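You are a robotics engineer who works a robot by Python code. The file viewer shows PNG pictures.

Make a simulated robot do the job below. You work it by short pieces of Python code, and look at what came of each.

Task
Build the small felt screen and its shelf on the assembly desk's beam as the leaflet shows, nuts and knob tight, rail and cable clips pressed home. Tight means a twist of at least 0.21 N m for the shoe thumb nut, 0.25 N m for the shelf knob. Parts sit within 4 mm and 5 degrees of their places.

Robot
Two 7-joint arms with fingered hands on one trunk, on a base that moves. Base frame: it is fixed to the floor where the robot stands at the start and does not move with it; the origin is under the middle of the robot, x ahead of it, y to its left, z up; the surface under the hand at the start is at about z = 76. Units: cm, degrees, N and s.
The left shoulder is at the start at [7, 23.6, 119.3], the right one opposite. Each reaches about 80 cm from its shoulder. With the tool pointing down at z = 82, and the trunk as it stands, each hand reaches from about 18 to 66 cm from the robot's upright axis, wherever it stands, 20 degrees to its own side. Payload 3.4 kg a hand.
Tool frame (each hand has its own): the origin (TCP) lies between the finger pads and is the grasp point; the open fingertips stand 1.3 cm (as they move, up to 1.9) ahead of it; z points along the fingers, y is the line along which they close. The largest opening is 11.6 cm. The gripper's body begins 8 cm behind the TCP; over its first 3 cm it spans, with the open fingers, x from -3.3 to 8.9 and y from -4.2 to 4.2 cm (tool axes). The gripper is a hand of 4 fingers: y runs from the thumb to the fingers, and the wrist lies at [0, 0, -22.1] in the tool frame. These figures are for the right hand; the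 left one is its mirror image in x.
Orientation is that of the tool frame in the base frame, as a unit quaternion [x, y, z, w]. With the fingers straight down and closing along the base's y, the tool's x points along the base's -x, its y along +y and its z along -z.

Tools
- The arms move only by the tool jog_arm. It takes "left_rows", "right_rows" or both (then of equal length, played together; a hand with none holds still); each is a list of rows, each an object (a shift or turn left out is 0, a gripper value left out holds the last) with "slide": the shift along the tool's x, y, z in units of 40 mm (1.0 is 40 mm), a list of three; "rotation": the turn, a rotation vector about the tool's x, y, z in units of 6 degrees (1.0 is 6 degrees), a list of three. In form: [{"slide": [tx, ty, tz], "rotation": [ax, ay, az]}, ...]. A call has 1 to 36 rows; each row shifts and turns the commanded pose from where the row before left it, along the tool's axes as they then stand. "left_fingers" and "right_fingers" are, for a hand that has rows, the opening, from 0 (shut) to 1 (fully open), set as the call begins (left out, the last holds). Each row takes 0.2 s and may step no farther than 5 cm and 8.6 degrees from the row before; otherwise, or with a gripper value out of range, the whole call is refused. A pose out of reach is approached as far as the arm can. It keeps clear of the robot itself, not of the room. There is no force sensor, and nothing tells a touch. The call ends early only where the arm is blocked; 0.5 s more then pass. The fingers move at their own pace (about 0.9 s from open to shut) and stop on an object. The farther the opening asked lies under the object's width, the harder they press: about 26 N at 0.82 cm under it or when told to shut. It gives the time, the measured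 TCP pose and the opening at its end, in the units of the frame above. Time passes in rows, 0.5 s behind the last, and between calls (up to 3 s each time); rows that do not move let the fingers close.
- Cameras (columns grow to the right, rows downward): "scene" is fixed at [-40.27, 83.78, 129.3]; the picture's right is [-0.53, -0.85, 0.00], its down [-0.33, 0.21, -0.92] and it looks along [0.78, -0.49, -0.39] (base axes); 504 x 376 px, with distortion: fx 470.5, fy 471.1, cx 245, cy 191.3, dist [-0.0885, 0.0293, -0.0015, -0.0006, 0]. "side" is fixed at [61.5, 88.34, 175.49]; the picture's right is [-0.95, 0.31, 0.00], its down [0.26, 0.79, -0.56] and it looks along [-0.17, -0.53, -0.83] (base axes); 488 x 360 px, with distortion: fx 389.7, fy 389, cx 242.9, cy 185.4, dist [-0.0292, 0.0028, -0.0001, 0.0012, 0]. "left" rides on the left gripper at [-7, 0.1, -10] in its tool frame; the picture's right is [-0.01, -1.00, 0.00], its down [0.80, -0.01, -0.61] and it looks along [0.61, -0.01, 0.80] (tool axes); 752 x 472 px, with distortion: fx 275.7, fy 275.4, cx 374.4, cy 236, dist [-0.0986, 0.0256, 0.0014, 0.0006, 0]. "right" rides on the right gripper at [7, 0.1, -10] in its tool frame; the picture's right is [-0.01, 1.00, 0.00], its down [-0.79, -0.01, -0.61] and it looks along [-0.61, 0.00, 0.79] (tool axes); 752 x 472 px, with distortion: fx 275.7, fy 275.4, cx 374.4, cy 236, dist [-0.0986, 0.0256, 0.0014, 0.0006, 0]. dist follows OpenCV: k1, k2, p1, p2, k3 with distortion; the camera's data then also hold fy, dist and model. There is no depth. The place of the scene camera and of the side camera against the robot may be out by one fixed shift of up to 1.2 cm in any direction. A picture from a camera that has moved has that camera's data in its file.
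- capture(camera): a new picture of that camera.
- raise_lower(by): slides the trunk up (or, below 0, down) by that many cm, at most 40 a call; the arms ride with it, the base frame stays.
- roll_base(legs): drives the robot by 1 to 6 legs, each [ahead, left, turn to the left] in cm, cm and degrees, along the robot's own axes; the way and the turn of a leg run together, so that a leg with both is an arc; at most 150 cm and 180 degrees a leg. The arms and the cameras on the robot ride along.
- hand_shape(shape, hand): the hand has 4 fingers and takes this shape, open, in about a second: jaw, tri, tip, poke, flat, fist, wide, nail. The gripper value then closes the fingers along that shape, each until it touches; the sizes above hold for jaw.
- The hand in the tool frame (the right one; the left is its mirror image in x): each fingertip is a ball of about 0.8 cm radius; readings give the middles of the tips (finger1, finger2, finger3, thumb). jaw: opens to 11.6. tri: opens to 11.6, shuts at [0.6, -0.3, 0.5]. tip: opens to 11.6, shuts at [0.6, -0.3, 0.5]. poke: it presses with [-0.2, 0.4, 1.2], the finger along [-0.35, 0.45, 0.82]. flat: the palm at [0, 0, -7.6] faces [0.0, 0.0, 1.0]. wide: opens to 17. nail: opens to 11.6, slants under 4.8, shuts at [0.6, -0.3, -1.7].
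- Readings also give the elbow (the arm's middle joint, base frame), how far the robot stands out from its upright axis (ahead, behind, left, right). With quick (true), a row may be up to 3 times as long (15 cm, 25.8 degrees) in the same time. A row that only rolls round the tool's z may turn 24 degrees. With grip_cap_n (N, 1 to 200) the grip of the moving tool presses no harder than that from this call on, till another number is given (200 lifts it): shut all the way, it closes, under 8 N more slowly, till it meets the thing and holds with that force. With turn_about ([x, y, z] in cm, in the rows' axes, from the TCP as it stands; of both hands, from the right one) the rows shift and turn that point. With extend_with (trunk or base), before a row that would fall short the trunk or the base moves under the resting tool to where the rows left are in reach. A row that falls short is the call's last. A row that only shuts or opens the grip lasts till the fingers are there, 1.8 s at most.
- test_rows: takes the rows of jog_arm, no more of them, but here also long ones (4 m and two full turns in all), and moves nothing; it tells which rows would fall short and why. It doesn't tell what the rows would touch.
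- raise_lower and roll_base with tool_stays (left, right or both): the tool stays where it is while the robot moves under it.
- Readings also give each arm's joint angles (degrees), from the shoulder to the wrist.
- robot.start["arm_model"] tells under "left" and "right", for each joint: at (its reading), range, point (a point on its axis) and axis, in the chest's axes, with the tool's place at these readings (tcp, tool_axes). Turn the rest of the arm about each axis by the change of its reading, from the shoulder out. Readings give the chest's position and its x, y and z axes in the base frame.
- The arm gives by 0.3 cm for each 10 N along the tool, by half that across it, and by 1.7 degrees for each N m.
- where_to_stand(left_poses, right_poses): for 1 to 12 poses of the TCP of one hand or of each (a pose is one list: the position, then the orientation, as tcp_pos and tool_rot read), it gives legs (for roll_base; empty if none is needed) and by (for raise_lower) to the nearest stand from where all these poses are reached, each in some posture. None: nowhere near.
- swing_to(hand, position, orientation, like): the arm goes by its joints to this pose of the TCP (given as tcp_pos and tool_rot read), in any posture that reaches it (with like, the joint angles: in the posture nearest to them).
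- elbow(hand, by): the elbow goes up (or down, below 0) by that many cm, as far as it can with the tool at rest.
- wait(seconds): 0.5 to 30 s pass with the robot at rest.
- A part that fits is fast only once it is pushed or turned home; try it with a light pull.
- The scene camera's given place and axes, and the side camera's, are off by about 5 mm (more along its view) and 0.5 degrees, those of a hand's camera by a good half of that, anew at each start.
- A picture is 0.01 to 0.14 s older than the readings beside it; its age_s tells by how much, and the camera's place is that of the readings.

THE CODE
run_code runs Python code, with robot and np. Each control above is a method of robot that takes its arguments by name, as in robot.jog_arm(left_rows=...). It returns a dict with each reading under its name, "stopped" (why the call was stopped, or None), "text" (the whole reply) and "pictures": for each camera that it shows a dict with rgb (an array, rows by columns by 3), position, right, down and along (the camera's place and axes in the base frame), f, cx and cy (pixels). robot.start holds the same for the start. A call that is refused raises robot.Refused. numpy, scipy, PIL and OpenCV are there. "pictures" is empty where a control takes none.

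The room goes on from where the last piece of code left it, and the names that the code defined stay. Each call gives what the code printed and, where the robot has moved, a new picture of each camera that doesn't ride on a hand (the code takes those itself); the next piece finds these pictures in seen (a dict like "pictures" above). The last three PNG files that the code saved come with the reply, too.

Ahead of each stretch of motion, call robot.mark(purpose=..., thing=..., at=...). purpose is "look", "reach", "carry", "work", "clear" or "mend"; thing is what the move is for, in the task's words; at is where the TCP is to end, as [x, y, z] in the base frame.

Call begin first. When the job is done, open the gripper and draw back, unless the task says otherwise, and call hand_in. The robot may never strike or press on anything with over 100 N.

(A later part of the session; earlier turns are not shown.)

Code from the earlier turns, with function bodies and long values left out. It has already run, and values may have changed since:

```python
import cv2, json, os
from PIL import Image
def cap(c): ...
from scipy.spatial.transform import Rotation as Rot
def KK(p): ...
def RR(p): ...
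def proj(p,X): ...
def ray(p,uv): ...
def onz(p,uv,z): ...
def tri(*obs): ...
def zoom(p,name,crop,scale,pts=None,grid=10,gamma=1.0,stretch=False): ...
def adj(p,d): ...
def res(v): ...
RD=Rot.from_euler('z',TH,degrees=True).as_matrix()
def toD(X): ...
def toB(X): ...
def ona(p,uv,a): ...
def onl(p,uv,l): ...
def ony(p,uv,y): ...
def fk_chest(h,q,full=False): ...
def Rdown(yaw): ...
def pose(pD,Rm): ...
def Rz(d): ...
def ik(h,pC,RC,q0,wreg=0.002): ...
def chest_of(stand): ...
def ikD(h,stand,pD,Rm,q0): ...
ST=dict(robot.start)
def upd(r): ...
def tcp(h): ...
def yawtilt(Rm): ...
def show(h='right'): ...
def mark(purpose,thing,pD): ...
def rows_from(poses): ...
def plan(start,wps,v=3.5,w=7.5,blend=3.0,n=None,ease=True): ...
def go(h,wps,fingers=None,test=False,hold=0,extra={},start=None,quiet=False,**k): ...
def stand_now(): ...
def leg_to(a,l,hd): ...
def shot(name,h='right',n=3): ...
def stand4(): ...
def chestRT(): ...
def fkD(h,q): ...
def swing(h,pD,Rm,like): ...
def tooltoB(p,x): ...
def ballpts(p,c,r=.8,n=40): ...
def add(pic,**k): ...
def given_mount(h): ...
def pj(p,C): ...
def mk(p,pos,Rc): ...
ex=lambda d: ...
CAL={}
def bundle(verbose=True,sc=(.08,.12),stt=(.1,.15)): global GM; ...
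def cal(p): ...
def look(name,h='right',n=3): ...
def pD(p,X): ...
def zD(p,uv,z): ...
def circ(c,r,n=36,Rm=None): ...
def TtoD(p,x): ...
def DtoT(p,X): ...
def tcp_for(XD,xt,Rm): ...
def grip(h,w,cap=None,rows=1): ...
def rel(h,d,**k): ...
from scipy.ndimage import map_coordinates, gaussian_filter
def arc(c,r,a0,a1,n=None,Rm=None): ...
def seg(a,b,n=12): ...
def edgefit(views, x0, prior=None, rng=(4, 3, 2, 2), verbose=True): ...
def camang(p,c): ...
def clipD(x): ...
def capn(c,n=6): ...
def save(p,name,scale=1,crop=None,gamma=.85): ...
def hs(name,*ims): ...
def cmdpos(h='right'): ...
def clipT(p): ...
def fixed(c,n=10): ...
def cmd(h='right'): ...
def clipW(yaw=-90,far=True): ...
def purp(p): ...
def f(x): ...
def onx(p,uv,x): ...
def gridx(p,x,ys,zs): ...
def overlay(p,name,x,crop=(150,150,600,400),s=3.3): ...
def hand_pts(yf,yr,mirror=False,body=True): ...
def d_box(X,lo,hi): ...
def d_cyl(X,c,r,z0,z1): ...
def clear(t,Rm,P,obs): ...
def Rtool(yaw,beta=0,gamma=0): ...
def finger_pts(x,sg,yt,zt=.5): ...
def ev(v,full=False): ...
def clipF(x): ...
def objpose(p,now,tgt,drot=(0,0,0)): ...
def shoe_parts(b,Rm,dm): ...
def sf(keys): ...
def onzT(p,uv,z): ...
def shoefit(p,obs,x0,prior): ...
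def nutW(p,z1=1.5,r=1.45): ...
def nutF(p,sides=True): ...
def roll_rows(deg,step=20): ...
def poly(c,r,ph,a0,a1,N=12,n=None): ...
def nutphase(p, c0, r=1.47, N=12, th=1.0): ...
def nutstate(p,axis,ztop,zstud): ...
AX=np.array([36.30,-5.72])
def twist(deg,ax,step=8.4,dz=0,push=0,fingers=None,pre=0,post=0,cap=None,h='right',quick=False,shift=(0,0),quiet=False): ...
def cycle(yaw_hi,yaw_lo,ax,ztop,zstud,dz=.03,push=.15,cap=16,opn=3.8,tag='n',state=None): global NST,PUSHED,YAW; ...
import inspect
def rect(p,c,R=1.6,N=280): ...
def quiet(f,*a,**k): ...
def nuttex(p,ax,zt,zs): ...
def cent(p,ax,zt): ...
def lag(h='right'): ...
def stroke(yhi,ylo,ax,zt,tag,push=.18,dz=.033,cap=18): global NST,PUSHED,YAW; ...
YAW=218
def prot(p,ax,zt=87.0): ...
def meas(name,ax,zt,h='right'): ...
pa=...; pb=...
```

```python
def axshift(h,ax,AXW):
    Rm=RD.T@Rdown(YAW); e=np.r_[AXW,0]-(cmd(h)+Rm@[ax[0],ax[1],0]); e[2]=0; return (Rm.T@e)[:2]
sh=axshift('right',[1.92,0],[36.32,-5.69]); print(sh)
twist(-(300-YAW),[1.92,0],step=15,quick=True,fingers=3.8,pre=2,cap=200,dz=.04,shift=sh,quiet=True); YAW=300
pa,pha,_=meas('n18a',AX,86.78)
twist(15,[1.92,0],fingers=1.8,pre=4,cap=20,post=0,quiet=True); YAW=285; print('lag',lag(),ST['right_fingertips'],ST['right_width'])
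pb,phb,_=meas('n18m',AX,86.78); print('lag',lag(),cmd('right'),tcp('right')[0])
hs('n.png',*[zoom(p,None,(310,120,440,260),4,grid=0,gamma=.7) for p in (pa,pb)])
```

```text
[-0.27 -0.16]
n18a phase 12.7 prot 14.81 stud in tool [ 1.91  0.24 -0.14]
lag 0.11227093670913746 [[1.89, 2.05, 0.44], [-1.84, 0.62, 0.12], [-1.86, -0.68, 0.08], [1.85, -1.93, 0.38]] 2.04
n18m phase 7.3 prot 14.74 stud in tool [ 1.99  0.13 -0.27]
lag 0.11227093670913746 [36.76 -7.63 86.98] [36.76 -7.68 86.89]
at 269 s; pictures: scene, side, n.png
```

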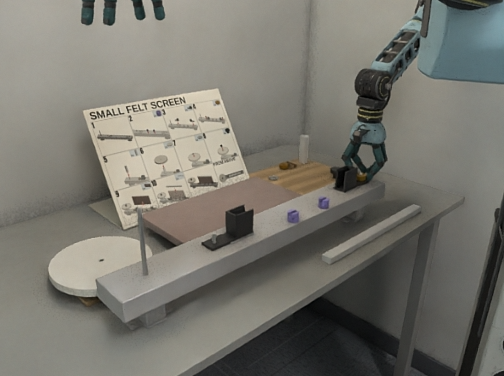

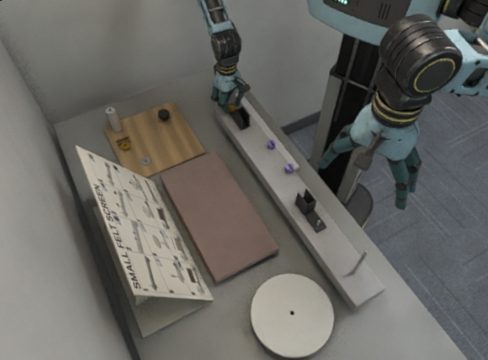

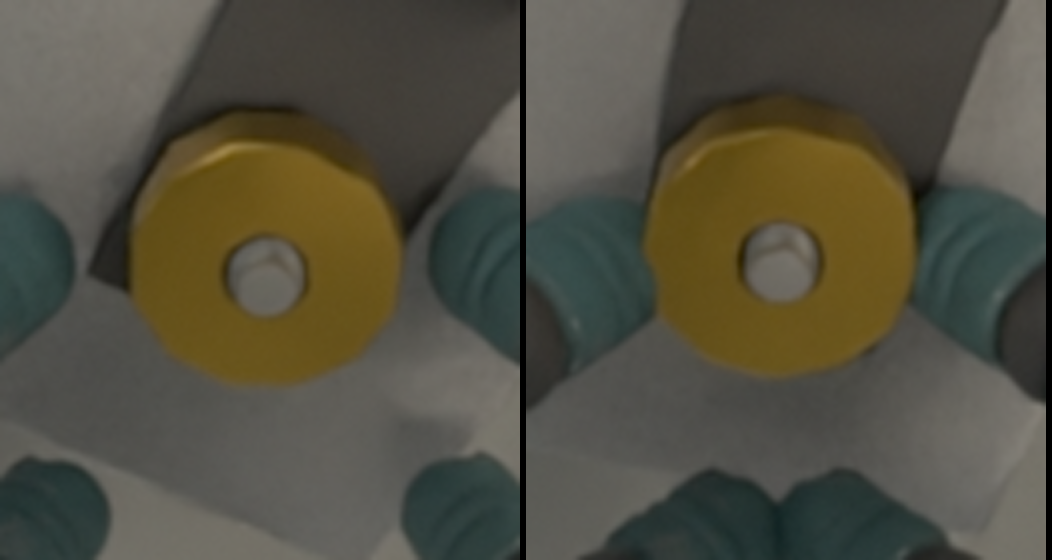

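```python
def ystat(h='right',n=1):
    t,Rm=tcp(h); c=cmd(h); d=(RD.T@Rm).T@(t-c); print('  lag %.2f'%lag(h),'defl(tool)',d,'w',ST[h+'_width'],ST[h+'_fingertips'])
twist(15,[1.92,0],fingers=0,pre=3,cap=200,post=0,quiet=True); YAW=270; ystat()
pb,phb,_=meas('n18n',AX,86.78); ystat()
hs('n.png',*[zoom(p,None,(310,120,440,260),4,grid=0,gamma=.7) for p in (CAL['n18m'],pb)])
```

```text
lag 0.22 defl(tool) [-0.62  0.09  0.17] w 1.97 [[1.91, 1.79, 0.44], [-1.97, 0.34, -0.02], [-1.89, -0.54, -0.02], [1.8, -1.65, 0.36]]
n18n phase 12.8 prot 15.56 stud in tool [ 2.5   0.08 -0.31]
  lag 0.22 defl(tool) [-0.62  0.09  0.17] w 1.97 [[1.91, 1.79, 0.44], [-1.97, 0.34, -0.02], [-1.89, -0.54, -0.02], [1.8, -1.65, 0.36]]
at 271 s; pictures: scene, side, n.png
```

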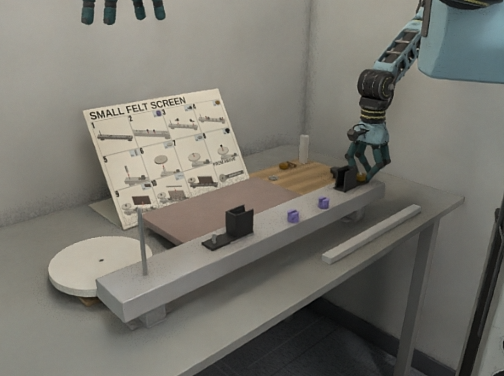

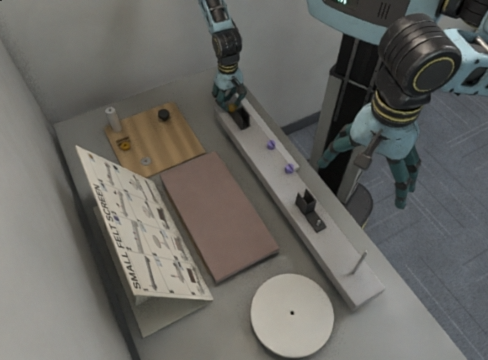

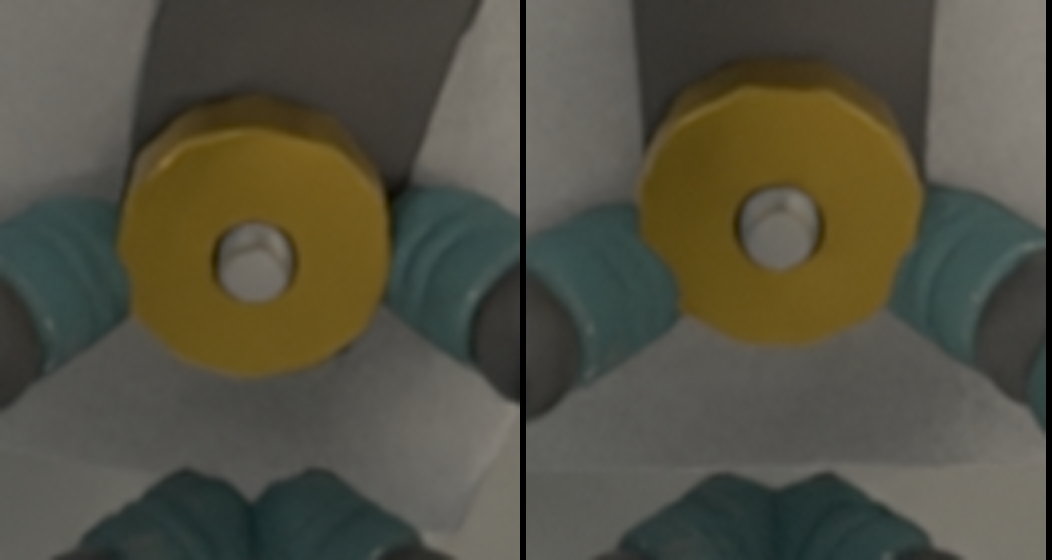

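```python
twist(35,[1.92,0],post=0,shift=(.2,0),quiet=True); YAW=235; ystat()
pb,phb,_=meas('n18o',AX,86.78); ystat()
hs('n.png',*[zoom(p,None,(310,110,440,260),4,grid=0,gamma=.7) for p in (CAL['n18n'],pb)])
```

```text
lag -0.32 defl(tool) [-1.49  0.26  0.16] w 1.52 [[1.9, 1.37, 0.37], [-1.97, 0.34, -0.02], [-1.89, -0.54, -0.02], [1.7, -0.86, 0.04]]
n18o phase 2.8 prot 16.42 stud in tool [ 3.24 -0.02 -0.42]
  lag -0.32 defl(tool) [-1.49  0.26  0.16] w 1.52 [[1.9, 1.37, 0.37], [-1.97, 0.34, -0.02], [-1.89, -0.54, -0.02], [1.7, -0.86, 0.04]]
at 272 s; pictures: scene, side, n.png
```

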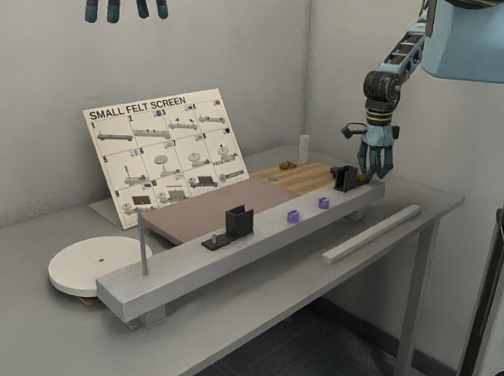

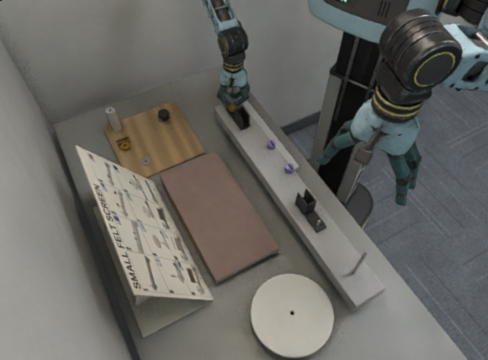

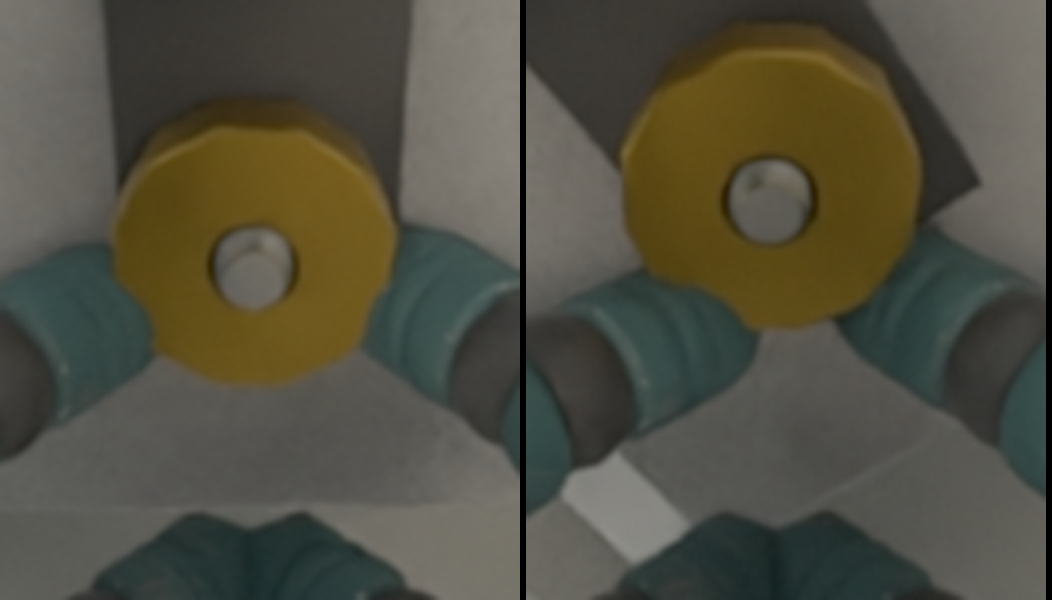

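```python
grip('right',3.8,cap=200,rows=2); ystat()
p1,_,_=meas('n18p',AX,86.78)
sh=axshift('right',[1.9,0],[36.30,-5.70]); print(sh)
twist(-(322-YAW),[1.9,0],step=15,quick=True,dz=-.05,shift=sh,quiet=True); YAW=322; ystat()
pa,pha,_=meas('n19a',AX,86.78)
hs('n.png',*[zoom(p,None,(320,130,430,250),4,grid=0,gamma=.7) for p in (CAL['n15a'],CAL['n16a'],CAL['n17a'],pa)])
```

```text
t 274.1 width 3.92 [[1.81, 2.71, 0.51], [-1.92, 2.79, 0.45], [-1.89, -2.69, 0.4], [1.78, -2.66, 0.43]]
  lag -0.06 defl(tool) [-0.07  0.01  0.05] w 3.92 [[1.81, 2.71, 0.51], [-1.92, 2.79, 0.45], [-1.89, -2.69, 0.4], [1.78, -2.66, 0.43]]
n18p phase 5.4 prot 14.50 stud in tool [ 1.86  0.25 -0.19]
[-0.13  0.18]
  lag -0.27 defl(tool) [-0.04 -0.06  0.01] w 3.92 [[1.81, 2.71, 0.51], [-1.92, 2.79, 0.45], [-1.89, -2.69, 0.4], [1.78, -2.66, 0.43]]
n19a phase 5.9 prot 14.94 stud in tool [ 1.95  0.14 -0.03]
at 276 s; pictures: scene, side, n.png
```

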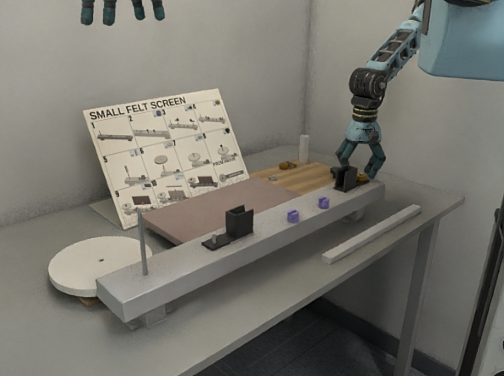

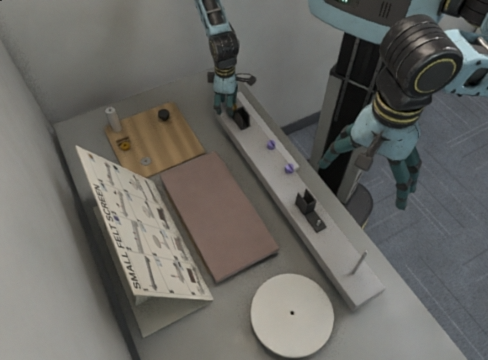

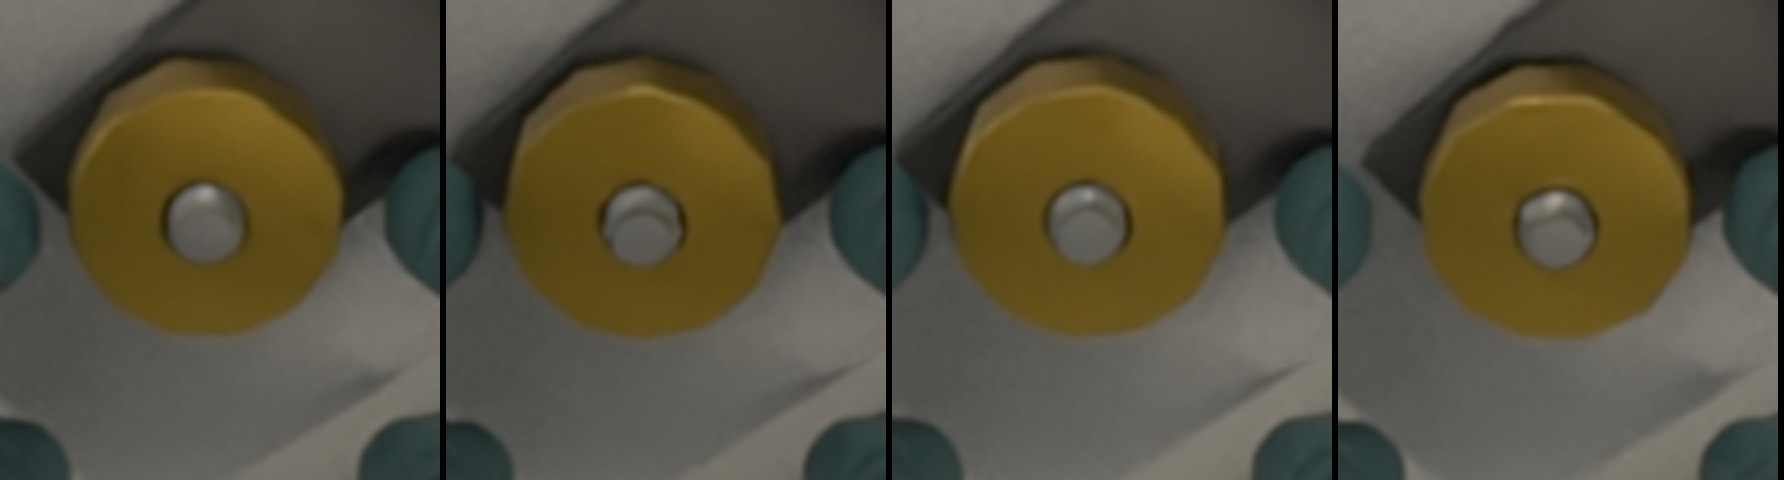

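```python
grip('right',0,cap=24,rows=2); ystat()
p0,_,_=meas('n19g',AX,86.85)
twist(7,[1.9,0],quiet=True); YAW=315; ystat()
p1,_,_=meas('n19h',AX,86.85)
hs('n.png',*[zoom(p,None,(290,110,460,270),4,grid=0,gamma=.7) for p in (p0,p1)])
Image.fromarray(p1['rgb']).save('a.png')
```

```text
t 277.6 width 2.09 [[1.92, 2.23, 0.47], [-1.88, 1.0, 0.51], [-1.97, -0.99, 0.53], [1.83, -2.18, 0.48]]
  lag -0.38 defl(tool) [-0.03 -0.08  0.01] w 2.09 [[1.92, 2.23, 0.47], [-1.88, 1.0, 0.51], [-1.97, -0.99, 0.53], [1.83, -2.18, 0.48]]
n19g phase 6.4 prot 14.89 stud in tool [ 1.96  0.1  -0.04]
  lag -0.05 defl(tool) [-0.03  0.13  0.12] w 1.71 [[1.91, 2.07, 0.39], [-1.91, 0.5, 0.39], [-1.96, -0.41, 0.43], [1.82, -1.86, 0.43]]
n19h phase 4.7 prot 15.27 stud in tool [ 1.96  0.06 -0.12]
Traceback (most recent call last):
  File "code99", line 6, in <module>
    Image.fromarray(p1['rgb']).save('a.png')
    ~~~~~~~~~~~~~~~^^^^^^^^^^^
TypeError: Cannot handle this data type: (1, 1, 3), <f4
at 279 s; pictures: scene, side, n.png
```

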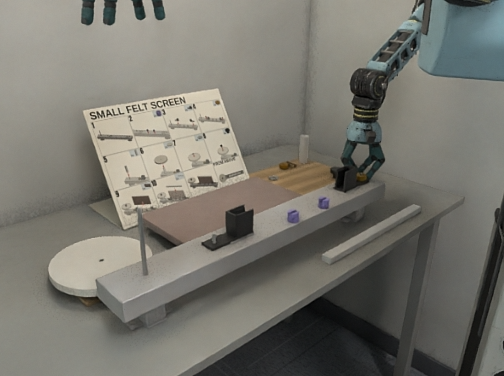

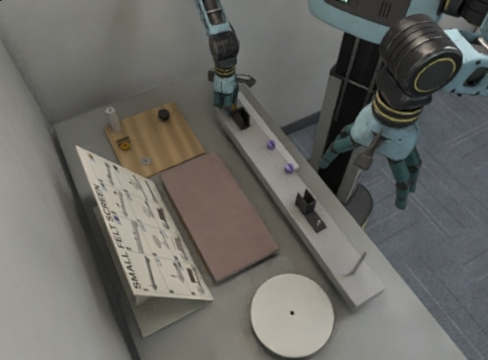

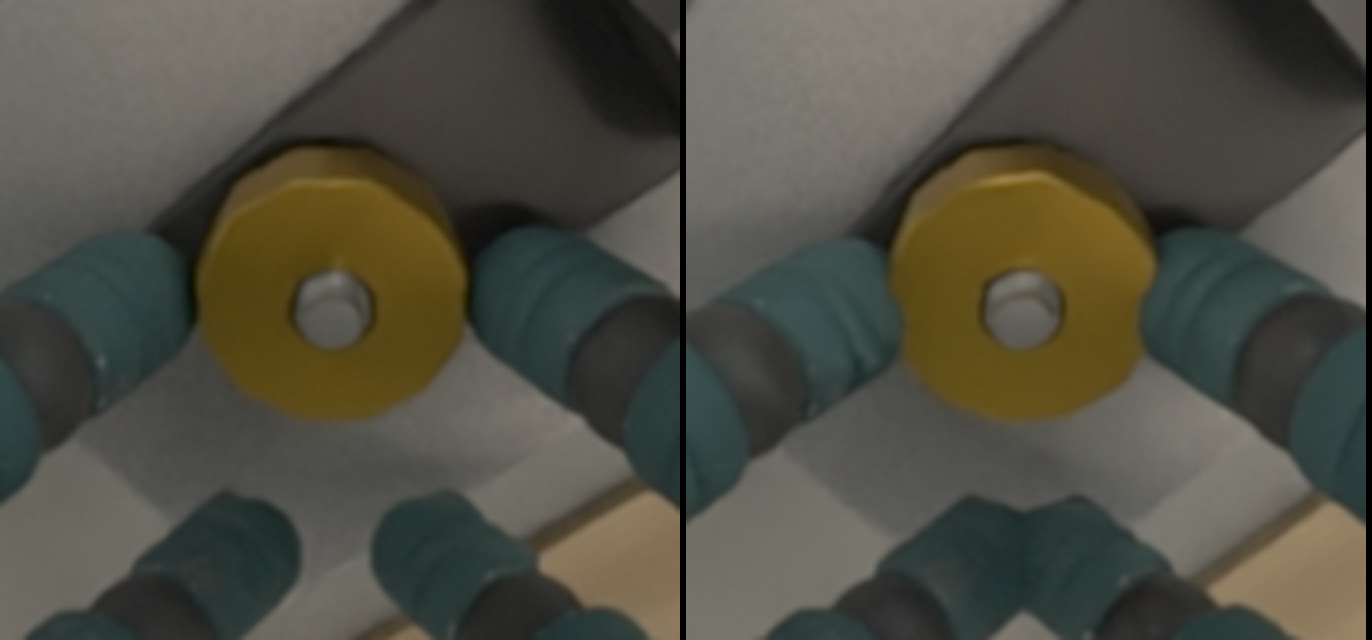

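```python
twist(6,[1.9,0],quiet=True); YAW=309; ystat()
p2,_,_=meas('n19i',AX,86.85)
hs('n.png',*[zoom(p,None,(290,110,460,270),4,grid=0,gamma=.7) for p in (p1,p2)])
Image.fromarray(np.clip(p2['rgb'],0,255).astype(np.uint8)).save('a.png')
```

```text
lag 0.04 defl(tool) [0.03 0.07 0.16] w 1.65 [[1.91, 2.07, 0.39], [-1.91, 0.5, 0.39], [-1.96, -0.41, 0.43], [1.81, -1.82, 0.29]]
n19i phase 4.0 prot 15.36 stud in tool [ 1.96  0.04 -0.18]
at 280 s; pictures: scene, side, n.png, a.png
```

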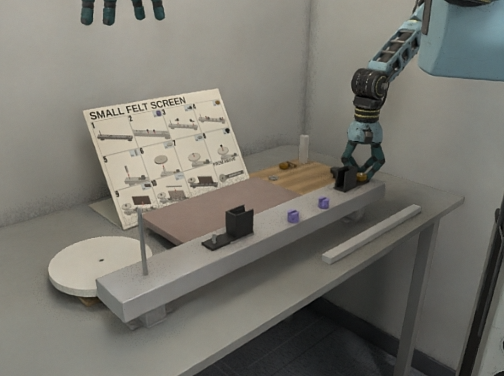

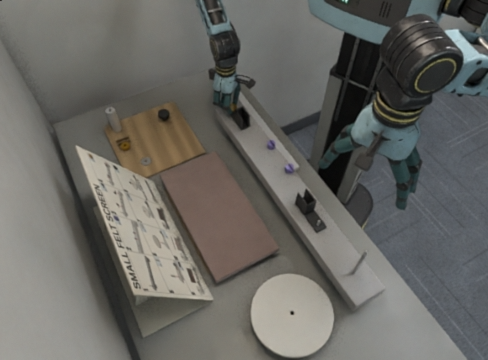

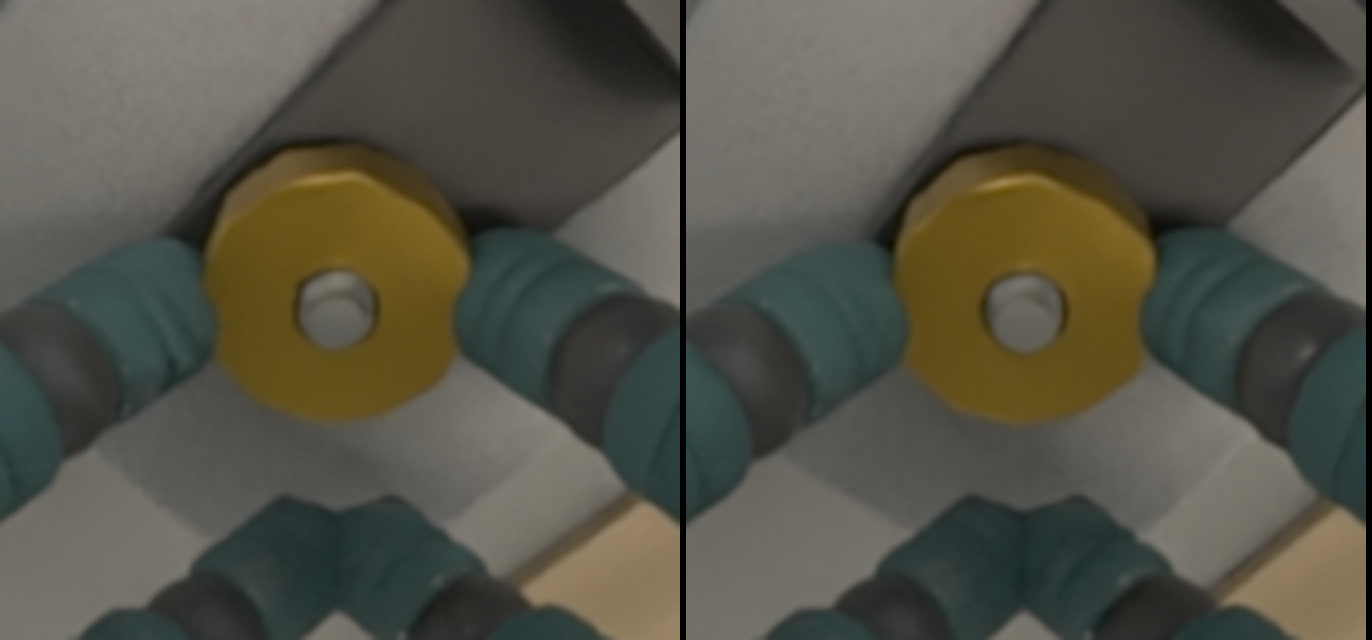

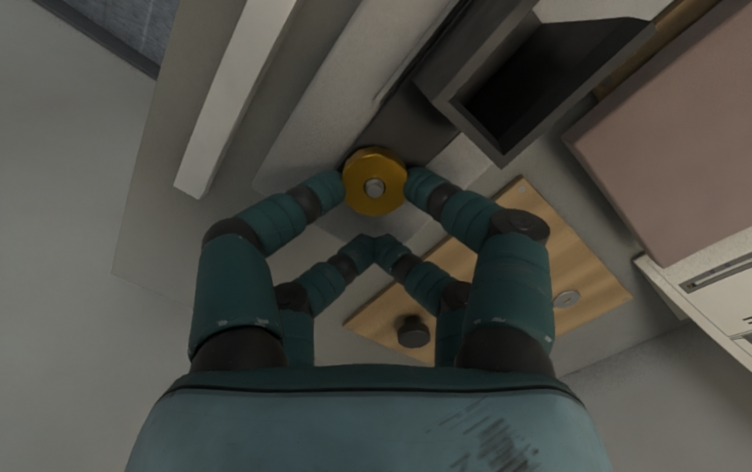

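```python
p2=look('n19i',n=6)
mark('clear','thumb nut (right shoe)',[37.5,-7.2,87.0])
grip('right',3.8,cap=200,rows=2); ystat()
p3=look('n19j',n=6)
print(p3.keys())
```

```text
t 280.9 width 3.76 [[1.9, 2.74, 0.45], [-1.9, 2.58, 0.43], [-1.84, -2.63, 0.51], [1.87, -2.7, 0.43]]
  lag -0.11 defl(tool) [0.08 0.05 0.21] w 3.76 [[1.9, 2.74, 0.45], [-1.9, 2.58, 0.43], [-1.84, -2.63, 0.51], [1.87, -2.7, 0.43]]
dict_keys(['position', 'right', 'down', 'along', 'f', 'cx', 'cy', 'fy', 'dist', 'model', 'age_s', 'rgb', 'tcp', 'hand', 'tips', 'tool'])
at 281 s; pictures: scene, side
```

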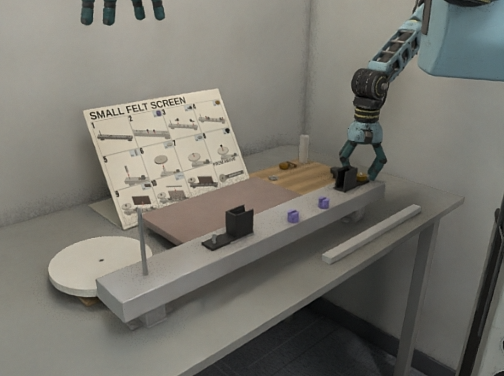

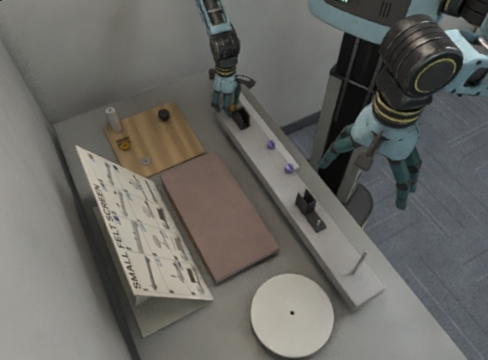

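```python
def rays(p,uv):
    K=np.array([[p['f'],0,p['cx']],[0,p.get('fy',p['f']),p['cy']],[0,0,1]]); n=cv2.undistortPointsIter(uv.reshape(-1,1,2).astype(float),K,np.array(p['dist'],float),None,None,(3,30,1e-9)).reshape(-1,2)
    d=n[:,:1]*np.array(p['right'])+n[:,1:]*np.array(p['down'])+np.array(p['along']); return toD(np.array(p['position'])),d@RD
BOX=[([22,-38.6,72],[92,88,76.1]),([32,-10.4,80.7],[40.7,63.3,84.75]),([34.88,-1.75,84.75],[37.72,2.75,90.05]),([34.9,33,84.75],[37.75,37.5,90.05]),([46.9,2.6,78],[65.7,40.55,79.6]),([48.9,-28,76],[74.9,-1,76.5]),([25.9,-19.7,76],[28.2,18.8,77.2]),([-200,-200,-10],[200,200,0]),([-200,-60,0],[200,-47,250]),([94,-200,0],[99,200,250])]
def cast(o,d,BOX):
    T=np.full(len(d),1e4)
    for lo,hi in BOX:
        a=(np.array(lo)-o)/d; b=(np.array(hi)-o)/d; t0=np.minimum(a,b).max(1); t1=np.maximum(a,b).min(1); ok=(t0<t1)&(t0>0); T[ok]=np.minimum(T[ok],t0[ok])
    return o+d*T[:,None]
def spring(pa,pb,BOX=BOX,extra_mask=None):
    from scipy.optimize import least_squares
    def prep(p):
        g=np.log(p['rgb'].astype(float).mean(2)+12); return gaussian_filter(g,1.0)-gaussian_filter(g,4)
    A,B=prep(pa),prep(pb); gy,gx=np.gradient(A); G=np.hypot(gx,gy); H,W=A.shape; v,u=np.mgrid[:H,:W]
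    hand=((v>150)&(abs(u-374)<215))|((v>330)&(abs(u-374)<270))
    m=(G>.012)&~hand&(u>8)&(u<W-8)&(v>8)&(v<H-8)
    if extra_mask is not None: m&=extra_mask(u,v)
    uv=np.c_[u[m],v[m]].astype(float); o,d=rays(pa,uv); X=cast(o,d,BOX); t,Rm=pa['tool']; Rd=RD.T@Rm; XT=(X-t)@Rd
    def f(x):
        X2=t+((XT-x[:3])@Rot.from_rotvec(np.radians(x[3:6])).as_matrix())@Rd.T; w=pD(pa,X2)-pD(pa,X)+uv
        return map_coordinates(B,[w[:,1],w[:,0]],order=3,mode='nearest')*x[6]-A[m]
    s=least_squares(f,np.r_[np.zeros(6),1],loss='soft_l1',f_scale=.01,diff_step=None,x_scale=1,jac=lambda x:np.stack([(f(x+e)-f(x-e))/.004 for e in np.eye(7)*.002],1))
    sd=np.sqrt(np.diag(np.linalg.inv(s.jac.T@s.jac))*np.mean(s.fun**2)*10)
    print(m.sum(),'shift(tool) %s rot(tool) %s sd %s'%(np.round(s.x[:3],3).tolist(),np.round(s.x[3:6],3).tolist(),np.round(sd[:6],3).tolist())); return s.x
np.set_printoptions(precision=3)
x=spring(p2,p3); x=spring(CAL['n19a'],CAL['n19g'])
np.set_printoptions(precision=2)
```

```text
42583 shift(tool) [0.025, -0.021, 0.048] rot(tool) [0.051, 0.143, 0.219] sd [0.0, 0.001, 0.001, 0.003, 0.005, 0.002]
42893 shift(tool) [0.014, 0.055, -0.01] rot(tool) [-0.058, -0.019, -0.044] sd [0.001, 0.001, 0.002, 0.004, 0.005, 0.002]
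at 281 s; pictures: none, as the robot has not moved
```

```python
mark('work','thumb nut (right shoe)',[36.3,-5.7,87.05])
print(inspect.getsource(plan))
st=(cmd('right'),Rdown(YAW)); print(st[0])
go('right',[([36.30,-5.70,87.08],Rdown(291))],start=st,v=8,w=30); YAW=291; ystat()
pa,_,_=meas('n20a',AX,86.85)
hs('n.png',zoom(pa,None,(270,110,480,300),4,grid=0,gamma=.7))
```

```text
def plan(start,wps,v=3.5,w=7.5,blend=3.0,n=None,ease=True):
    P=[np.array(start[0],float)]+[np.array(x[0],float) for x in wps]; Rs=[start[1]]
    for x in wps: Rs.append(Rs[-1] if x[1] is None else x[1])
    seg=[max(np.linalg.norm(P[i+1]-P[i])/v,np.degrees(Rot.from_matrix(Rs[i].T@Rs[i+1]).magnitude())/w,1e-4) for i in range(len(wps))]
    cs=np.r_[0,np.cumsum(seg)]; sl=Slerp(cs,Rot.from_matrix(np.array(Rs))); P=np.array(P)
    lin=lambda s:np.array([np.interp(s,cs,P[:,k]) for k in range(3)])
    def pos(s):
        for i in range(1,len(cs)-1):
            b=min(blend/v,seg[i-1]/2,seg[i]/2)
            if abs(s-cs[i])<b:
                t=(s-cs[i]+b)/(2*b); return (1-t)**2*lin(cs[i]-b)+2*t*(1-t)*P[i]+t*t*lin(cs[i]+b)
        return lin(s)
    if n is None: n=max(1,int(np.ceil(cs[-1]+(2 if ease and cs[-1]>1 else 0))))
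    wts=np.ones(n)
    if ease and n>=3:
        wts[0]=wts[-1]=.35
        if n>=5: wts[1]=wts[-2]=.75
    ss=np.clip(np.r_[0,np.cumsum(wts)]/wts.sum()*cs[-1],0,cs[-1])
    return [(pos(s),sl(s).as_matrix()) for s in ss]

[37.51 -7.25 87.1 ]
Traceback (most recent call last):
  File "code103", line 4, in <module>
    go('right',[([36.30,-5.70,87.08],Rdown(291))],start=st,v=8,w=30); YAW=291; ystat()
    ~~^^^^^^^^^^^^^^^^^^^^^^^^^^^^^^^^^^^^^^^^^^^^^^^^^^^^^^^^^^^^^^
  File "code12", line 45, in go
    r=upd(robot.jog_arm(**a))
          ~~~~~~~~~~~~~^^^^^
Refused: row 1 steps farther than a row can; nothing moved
at 281 s; pictures: scene, side
```

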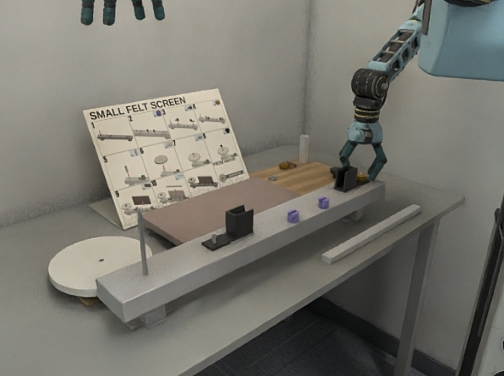

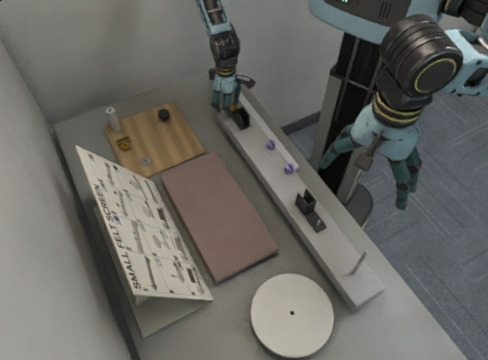

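```python
st=(cmd('right'),Rdown(YAW))
go('right',[([36.30,-5.70,87.08],Rdown(291))],start=st,v=1.0,w=7.5); YAW=291; ystat()
pa,_,_=meas('n20a',AX,86.85)
hs('n.png',zoom(pa,None,(270,110,480,300),4,grid=0,gamma=.7))
```

```text
right t 282.5 pD [36.15 -5.57 86.97] rpy [ -0.16   0.04 -69.13] w 3.76 q [19.4, 80.1, -75.5, 130.1, -139.4, 58.6, -112.2] elbow [ 33.69 -30.44 126.99] chest z 133.68
  lag -0.13 defl(tool) [ 0.2  -0.06  0.04] w 3.76 [[1.9, 2.74, 0.45], [-1.9, 2.58, 0.43], [-1.84, -2.63, 0.51], [1.87, -2.7, 0.43]]
n20a phase 6.3 prot 14.64 stud in tool [ 0.01  0.15 -0.21]
at 282 s; pictures: scene, side, n.png
```

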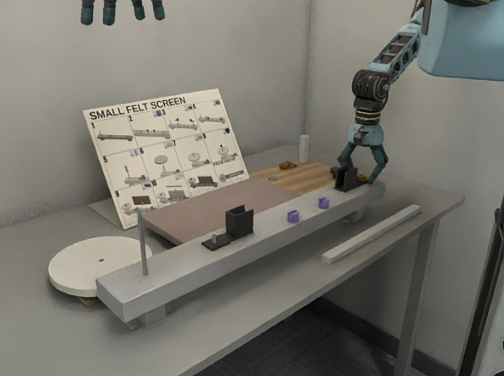

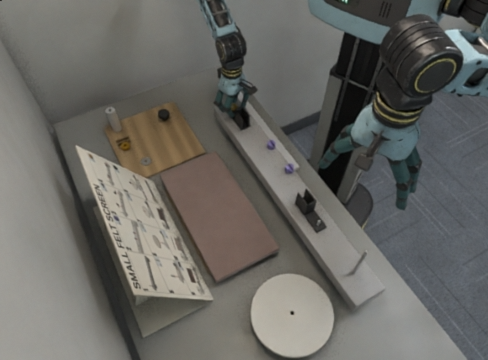

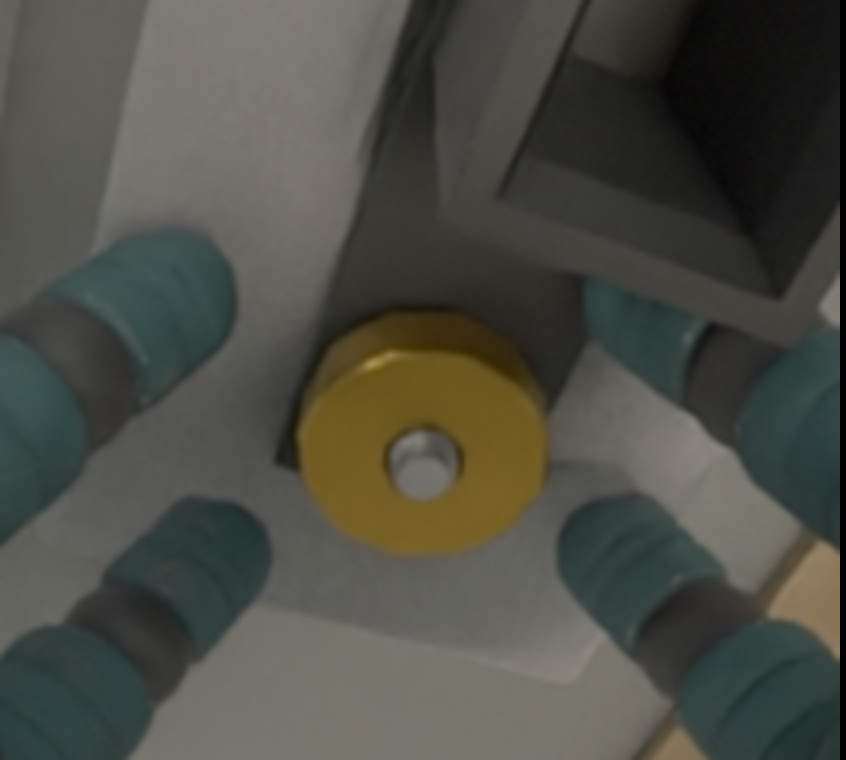

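```python
grip('right',0,cap=200,rows=3); ystat()
pg,_,_=meas('n20g',AX,86.85)
twist(20,[0,0],pre=2,quiet=True); YAW=271; ystat()
pb,_,_=meas('n20b',AX,86.85)
hs('n.png',*[zoom(p,None,(290,130,460,300),4,grid=0,gamma=.7) for p in (pg,pb)])
```

```text
t 284.9 width 0.09 [[1.91, 0.97, 0.3], [-1.9, 0.53, 0.16], [-1.88, -0.59, 0.38], [1.84, 0.23, -0.01]]
  lag -0.28 defl(tool) [-0.05 -0.11 -0.1 ] w 0.09 [[1.91, 0.97, 0.3], [-1.9, 0.53, 0.16], [-1.88, -0.59, 0.38], [1.84, 0.23, -0.01]]
n20g phase 4.4 prot 7.23 stud in tool [ 0.01  0.13 -0.23]
  lag 0.37 defl(tool) [ 0.18  0.13 -0.05] w 0.0 [[1.86, 0.72, 0.33], [-1.88, 0.2, 0.23], [-1.9, -0.34, 0.36], [1.99, 0.12, 0.08]]
n20b phase 5.1 prot 8.36 stud in tool [-0.   -0.06 -0.16]
at 287 s; pictures: scene, side, n.png
```

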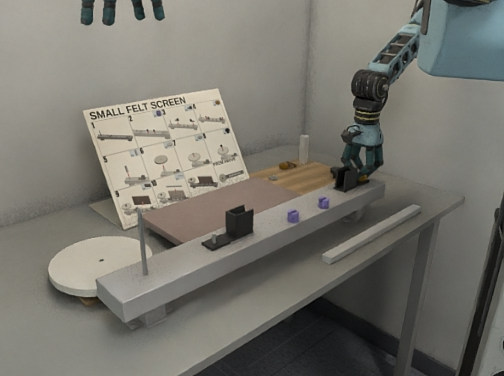

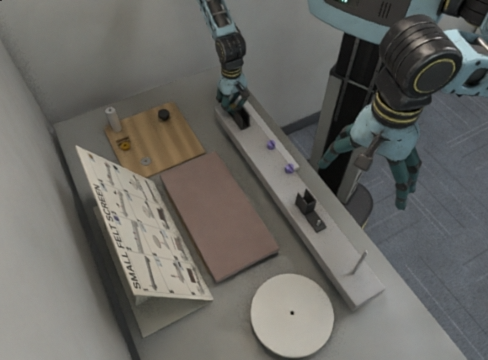

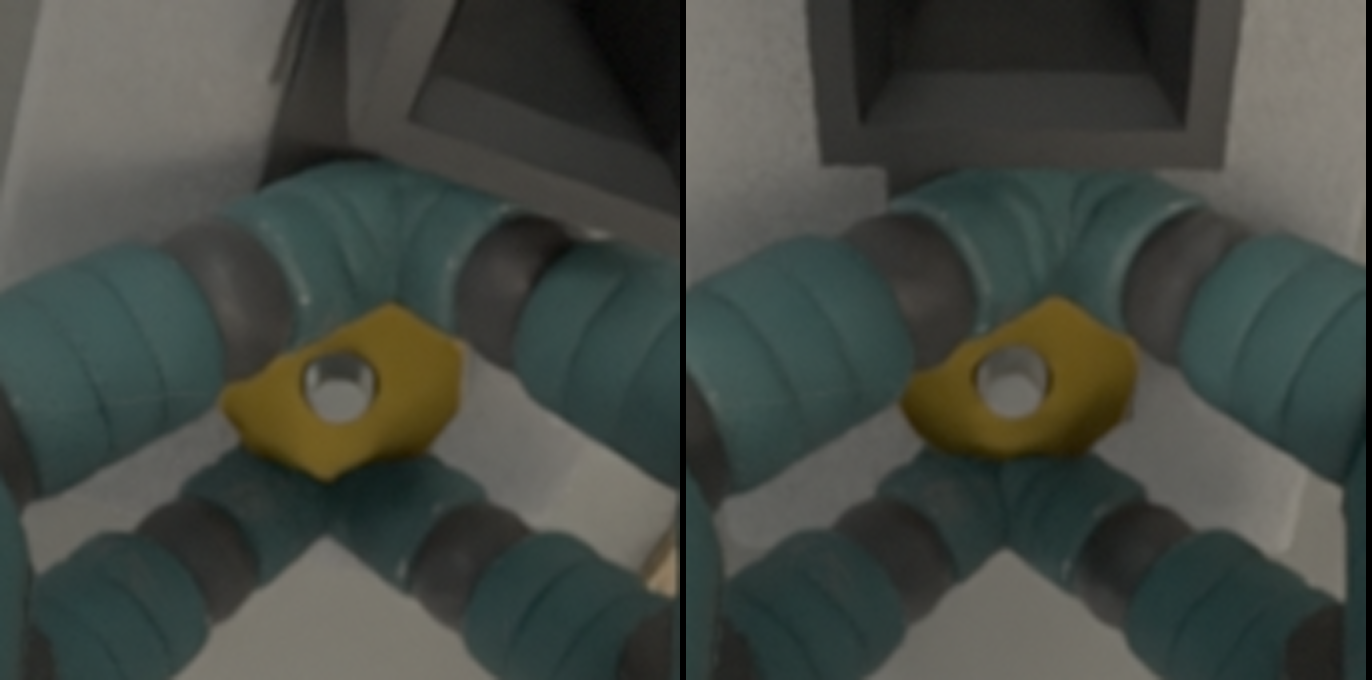

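```python
twist(18,[0,0],quiet=True); YAW=253; ystat()
p2=look('n20c',n=5)
mark('clear','thumb nut (right shoe)',[36.3,-5.7,87.05])
grip('right',3.8,cap=200,rows=2); ystat()
p3,_,_=meas('n20d',AX,86.85)
np.set_printoptions(precision=3); x=spring(p2,p3); np.set_printoptions(precision=2)
hs('n.png',*[zoom(p,None,(290,130,460,300),4,grid=0,gamma=.7) for p in (p2,p3)])
```

```text
lag 0.43 defl(tool) [ 0.06  0.12 -0.04] w 0.0 [[1.86, 0.72, 0.33], [-1.88, 0.2, 0.23], [-1.87, -0.41, 0.29], [1.92, 0.23, 0.13]]
t 289.6 width 3.76 [[1.86, 2.67, 0.55], [-1.91, 2.78, 0.46], [-1.9, -2.64, 0.49], [1.88, -2.69, 0.51]]
  lag -0.05 defl(tool) [-0.01 -0.03 -0.11] w 3.76 [[1.86, 2.67, 0.55], [-1.91, 2.78, 0.46], [-1.9, -2.64, 0.49], [1.88, -2.69, 0.51]]
n20d phase 6.0 prot 14.18 stud in tool [ 0.03  0.13 -0.09]
42577 shift(tool) [-0.056, -0.109, -0.003] rot(tool) [-0.009, -0.112, 0.716] sd [0.001, 0.001, 0.002, 0.004, 0.006, 0.004]
at 290 s; pictures: scene, side, n.png
```

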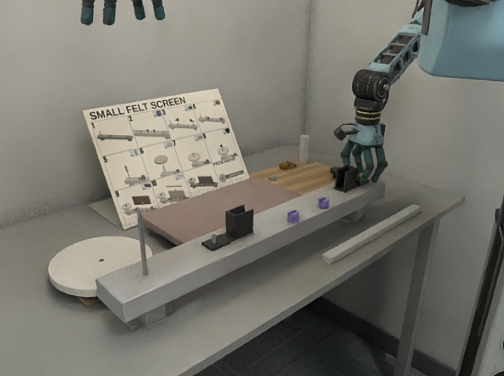

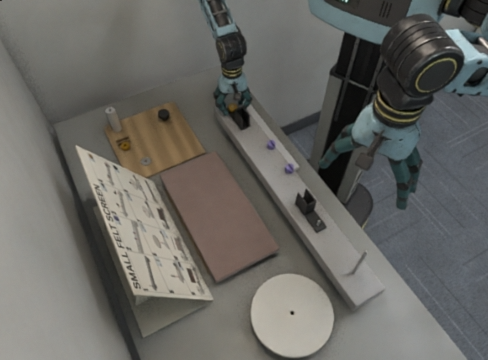

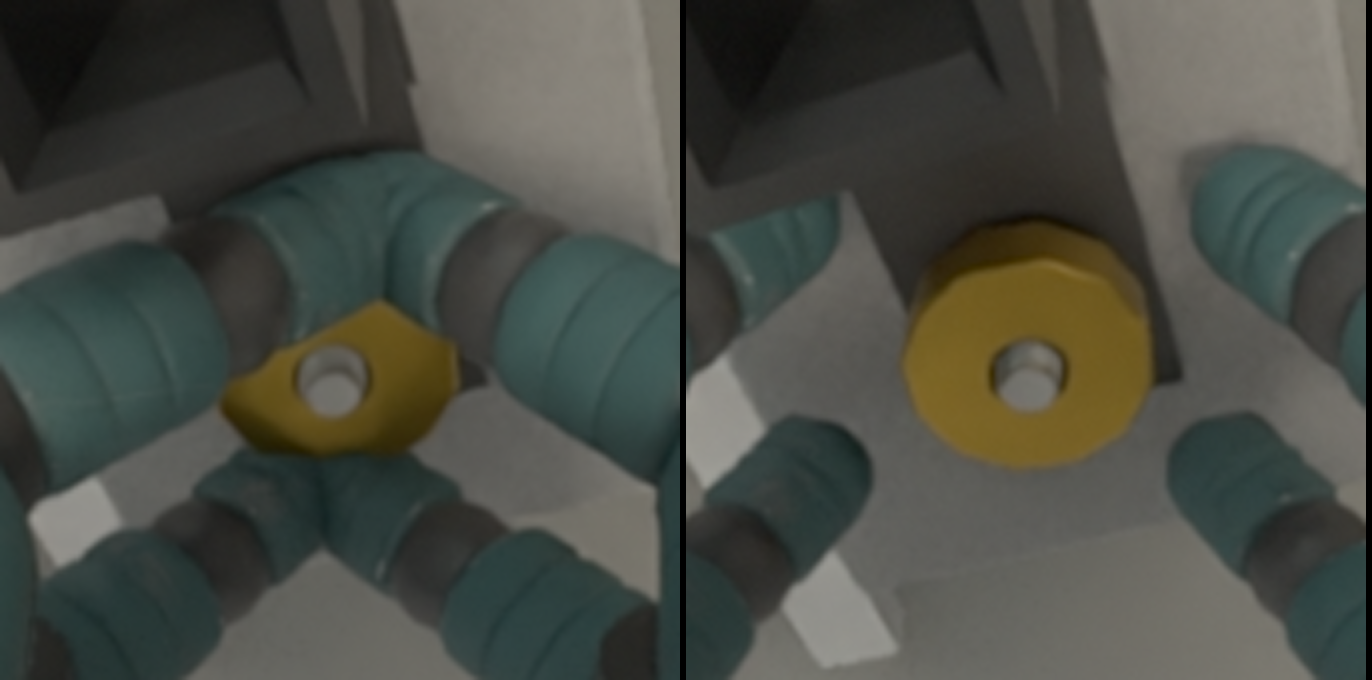

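```python
st=(cmd('right'),Rdown(YAW))
NB=np.array([70.98,-15.21,78.0]); tB=tcp_for(NB,[1.92,0,0],Rdown(90)); print(tB)
wps=[([36.4,-5.9,93],Rdown(253)),([42,-8,98],Rdown(225)),([62,-13,103],Rdown(100))]
go('right',wps,start=st,v=3.5,w=8,test=True)
print(stand4())
```

```text
[ 70.98 -13.29  78.  ]
every row is in reach
right fingertips at the last pose, as now bent (base frame): [[61.6, -3.8, 102.4], [60.2, -0.2, 102.5], [65.3, 1.7, 102.4], [66.6, -1.8, 102.4]]
(np.float64(3.069207732725628), np.float64(10.049500678808734), np.float64(25.725864107431384), 133.66)
at 290 s; pictures: scene, side
```

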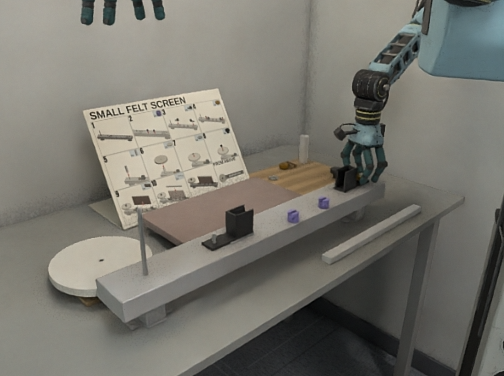

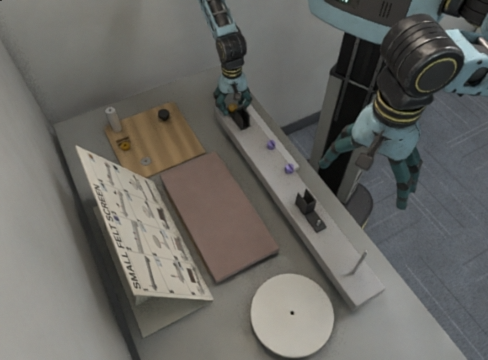

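```python
mark('reach','thumb nut (left shoe)',[70.98,-13.29,78.13])
go('right',wps,start=st,v=3.5,w=8,fingers=4.2/11.6); YAW=100
r=upd(robot.raise_lower(by=-13.6)); show('right'); show('left')
st=(cmd('right'),Rdown(YAW)); print(st[0])
go('right',[([70.98,-13.29,82.5],Rdown(90))],start=st,v=3,w=8,test=True)
```

```text
right t 294.6 pD [ 62.1  -13.14 102.89] rpy [  0.22  -0.12 100.22] w 4.13 q [38.8, 78.9, -46.7, 93.8, -99.1, 83.3, 27.4] elbow [ 36.03 -29.24 128.95] chest z 133.66
right t 296.8 pD [ 62.18 -13.12  89.46] rpy [  0.06  -0.09 100.22] w 4.13 q [42.9, 79.8, -51.4, 94.1, -98.0, 82.6, 27.5] elbow [ 36.39 -29.35 115.97] chest z 119.83
left t 296.8 pD [ 42.66  52.52 112.19] rpy [ 0.04  0.11 25.75] w 11.58 q [101.2, 36.6, -80.6, 75.7, -85.0, 107.7, -49.4] elbow [ 13.63  57.06 125.13] chest z 119.83
[ 62.16 -13.06  89.35]
every row is in reach
right fingertips at the last pose, as now bent (base frame): [[69.7, -2.0, 82.0], [69.0, 1.8, 82.0], [74.7, 2.9, 82.0], [75.4, -0.8, 82.0]]
at 297 s; pictures: scene, side
```

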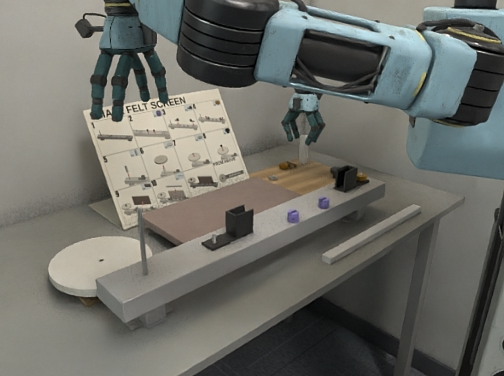

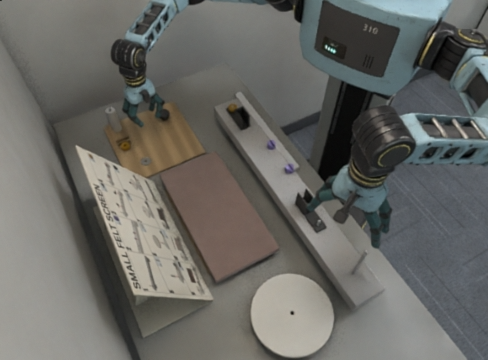

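```python
pt=look('tray5',n=3)
go('right',[([70.98,-13.29,81.5],Rdown(90))],start=st,v=3,w=8); YAW=90
p=look('nB1',n=3)
c=NB.copy()
x=edgefit([(p,lambda x:[arc(x[:3],1.44,camang(p,c)+120,camang(p,c)+240),arc(x[:3],1.44,camang(p,c)-60,camang(p,c)+60)])],c,prior=[1,1,.01],rng=(6,4,2,2),verbose=False)
print(x,DtoT(p,x),cmd('right'),p['tool'][0])
zoom(p,'n.png',(200,60,560,340),3,pts=pD(p,arc(x,1.44,0,345,24)),grid=0,gamma=.8); zoom(pt,'a.png',(0,0,752,472),1.5,grid=0,gamma=.8);
```

```text
right t 298.5 pD [ 70.97 -13.46  81.57] rpy [ 0.16 -0.02 90.15] w 4.13 q [50.9, 55.2, -53.8, 54.2, -108.6, 79.8, 19.2] elbow [ 41.63 -20.66 110.23] chest z 119.83
[ 71.07 -15.26  78.27] [ 1.84 -0.16  3.26] [ 70.99 -13.27  81.52] [ 70.92 -13.42  81.53]
at 298 s; pictures: scene, side, n.png, a.png
```

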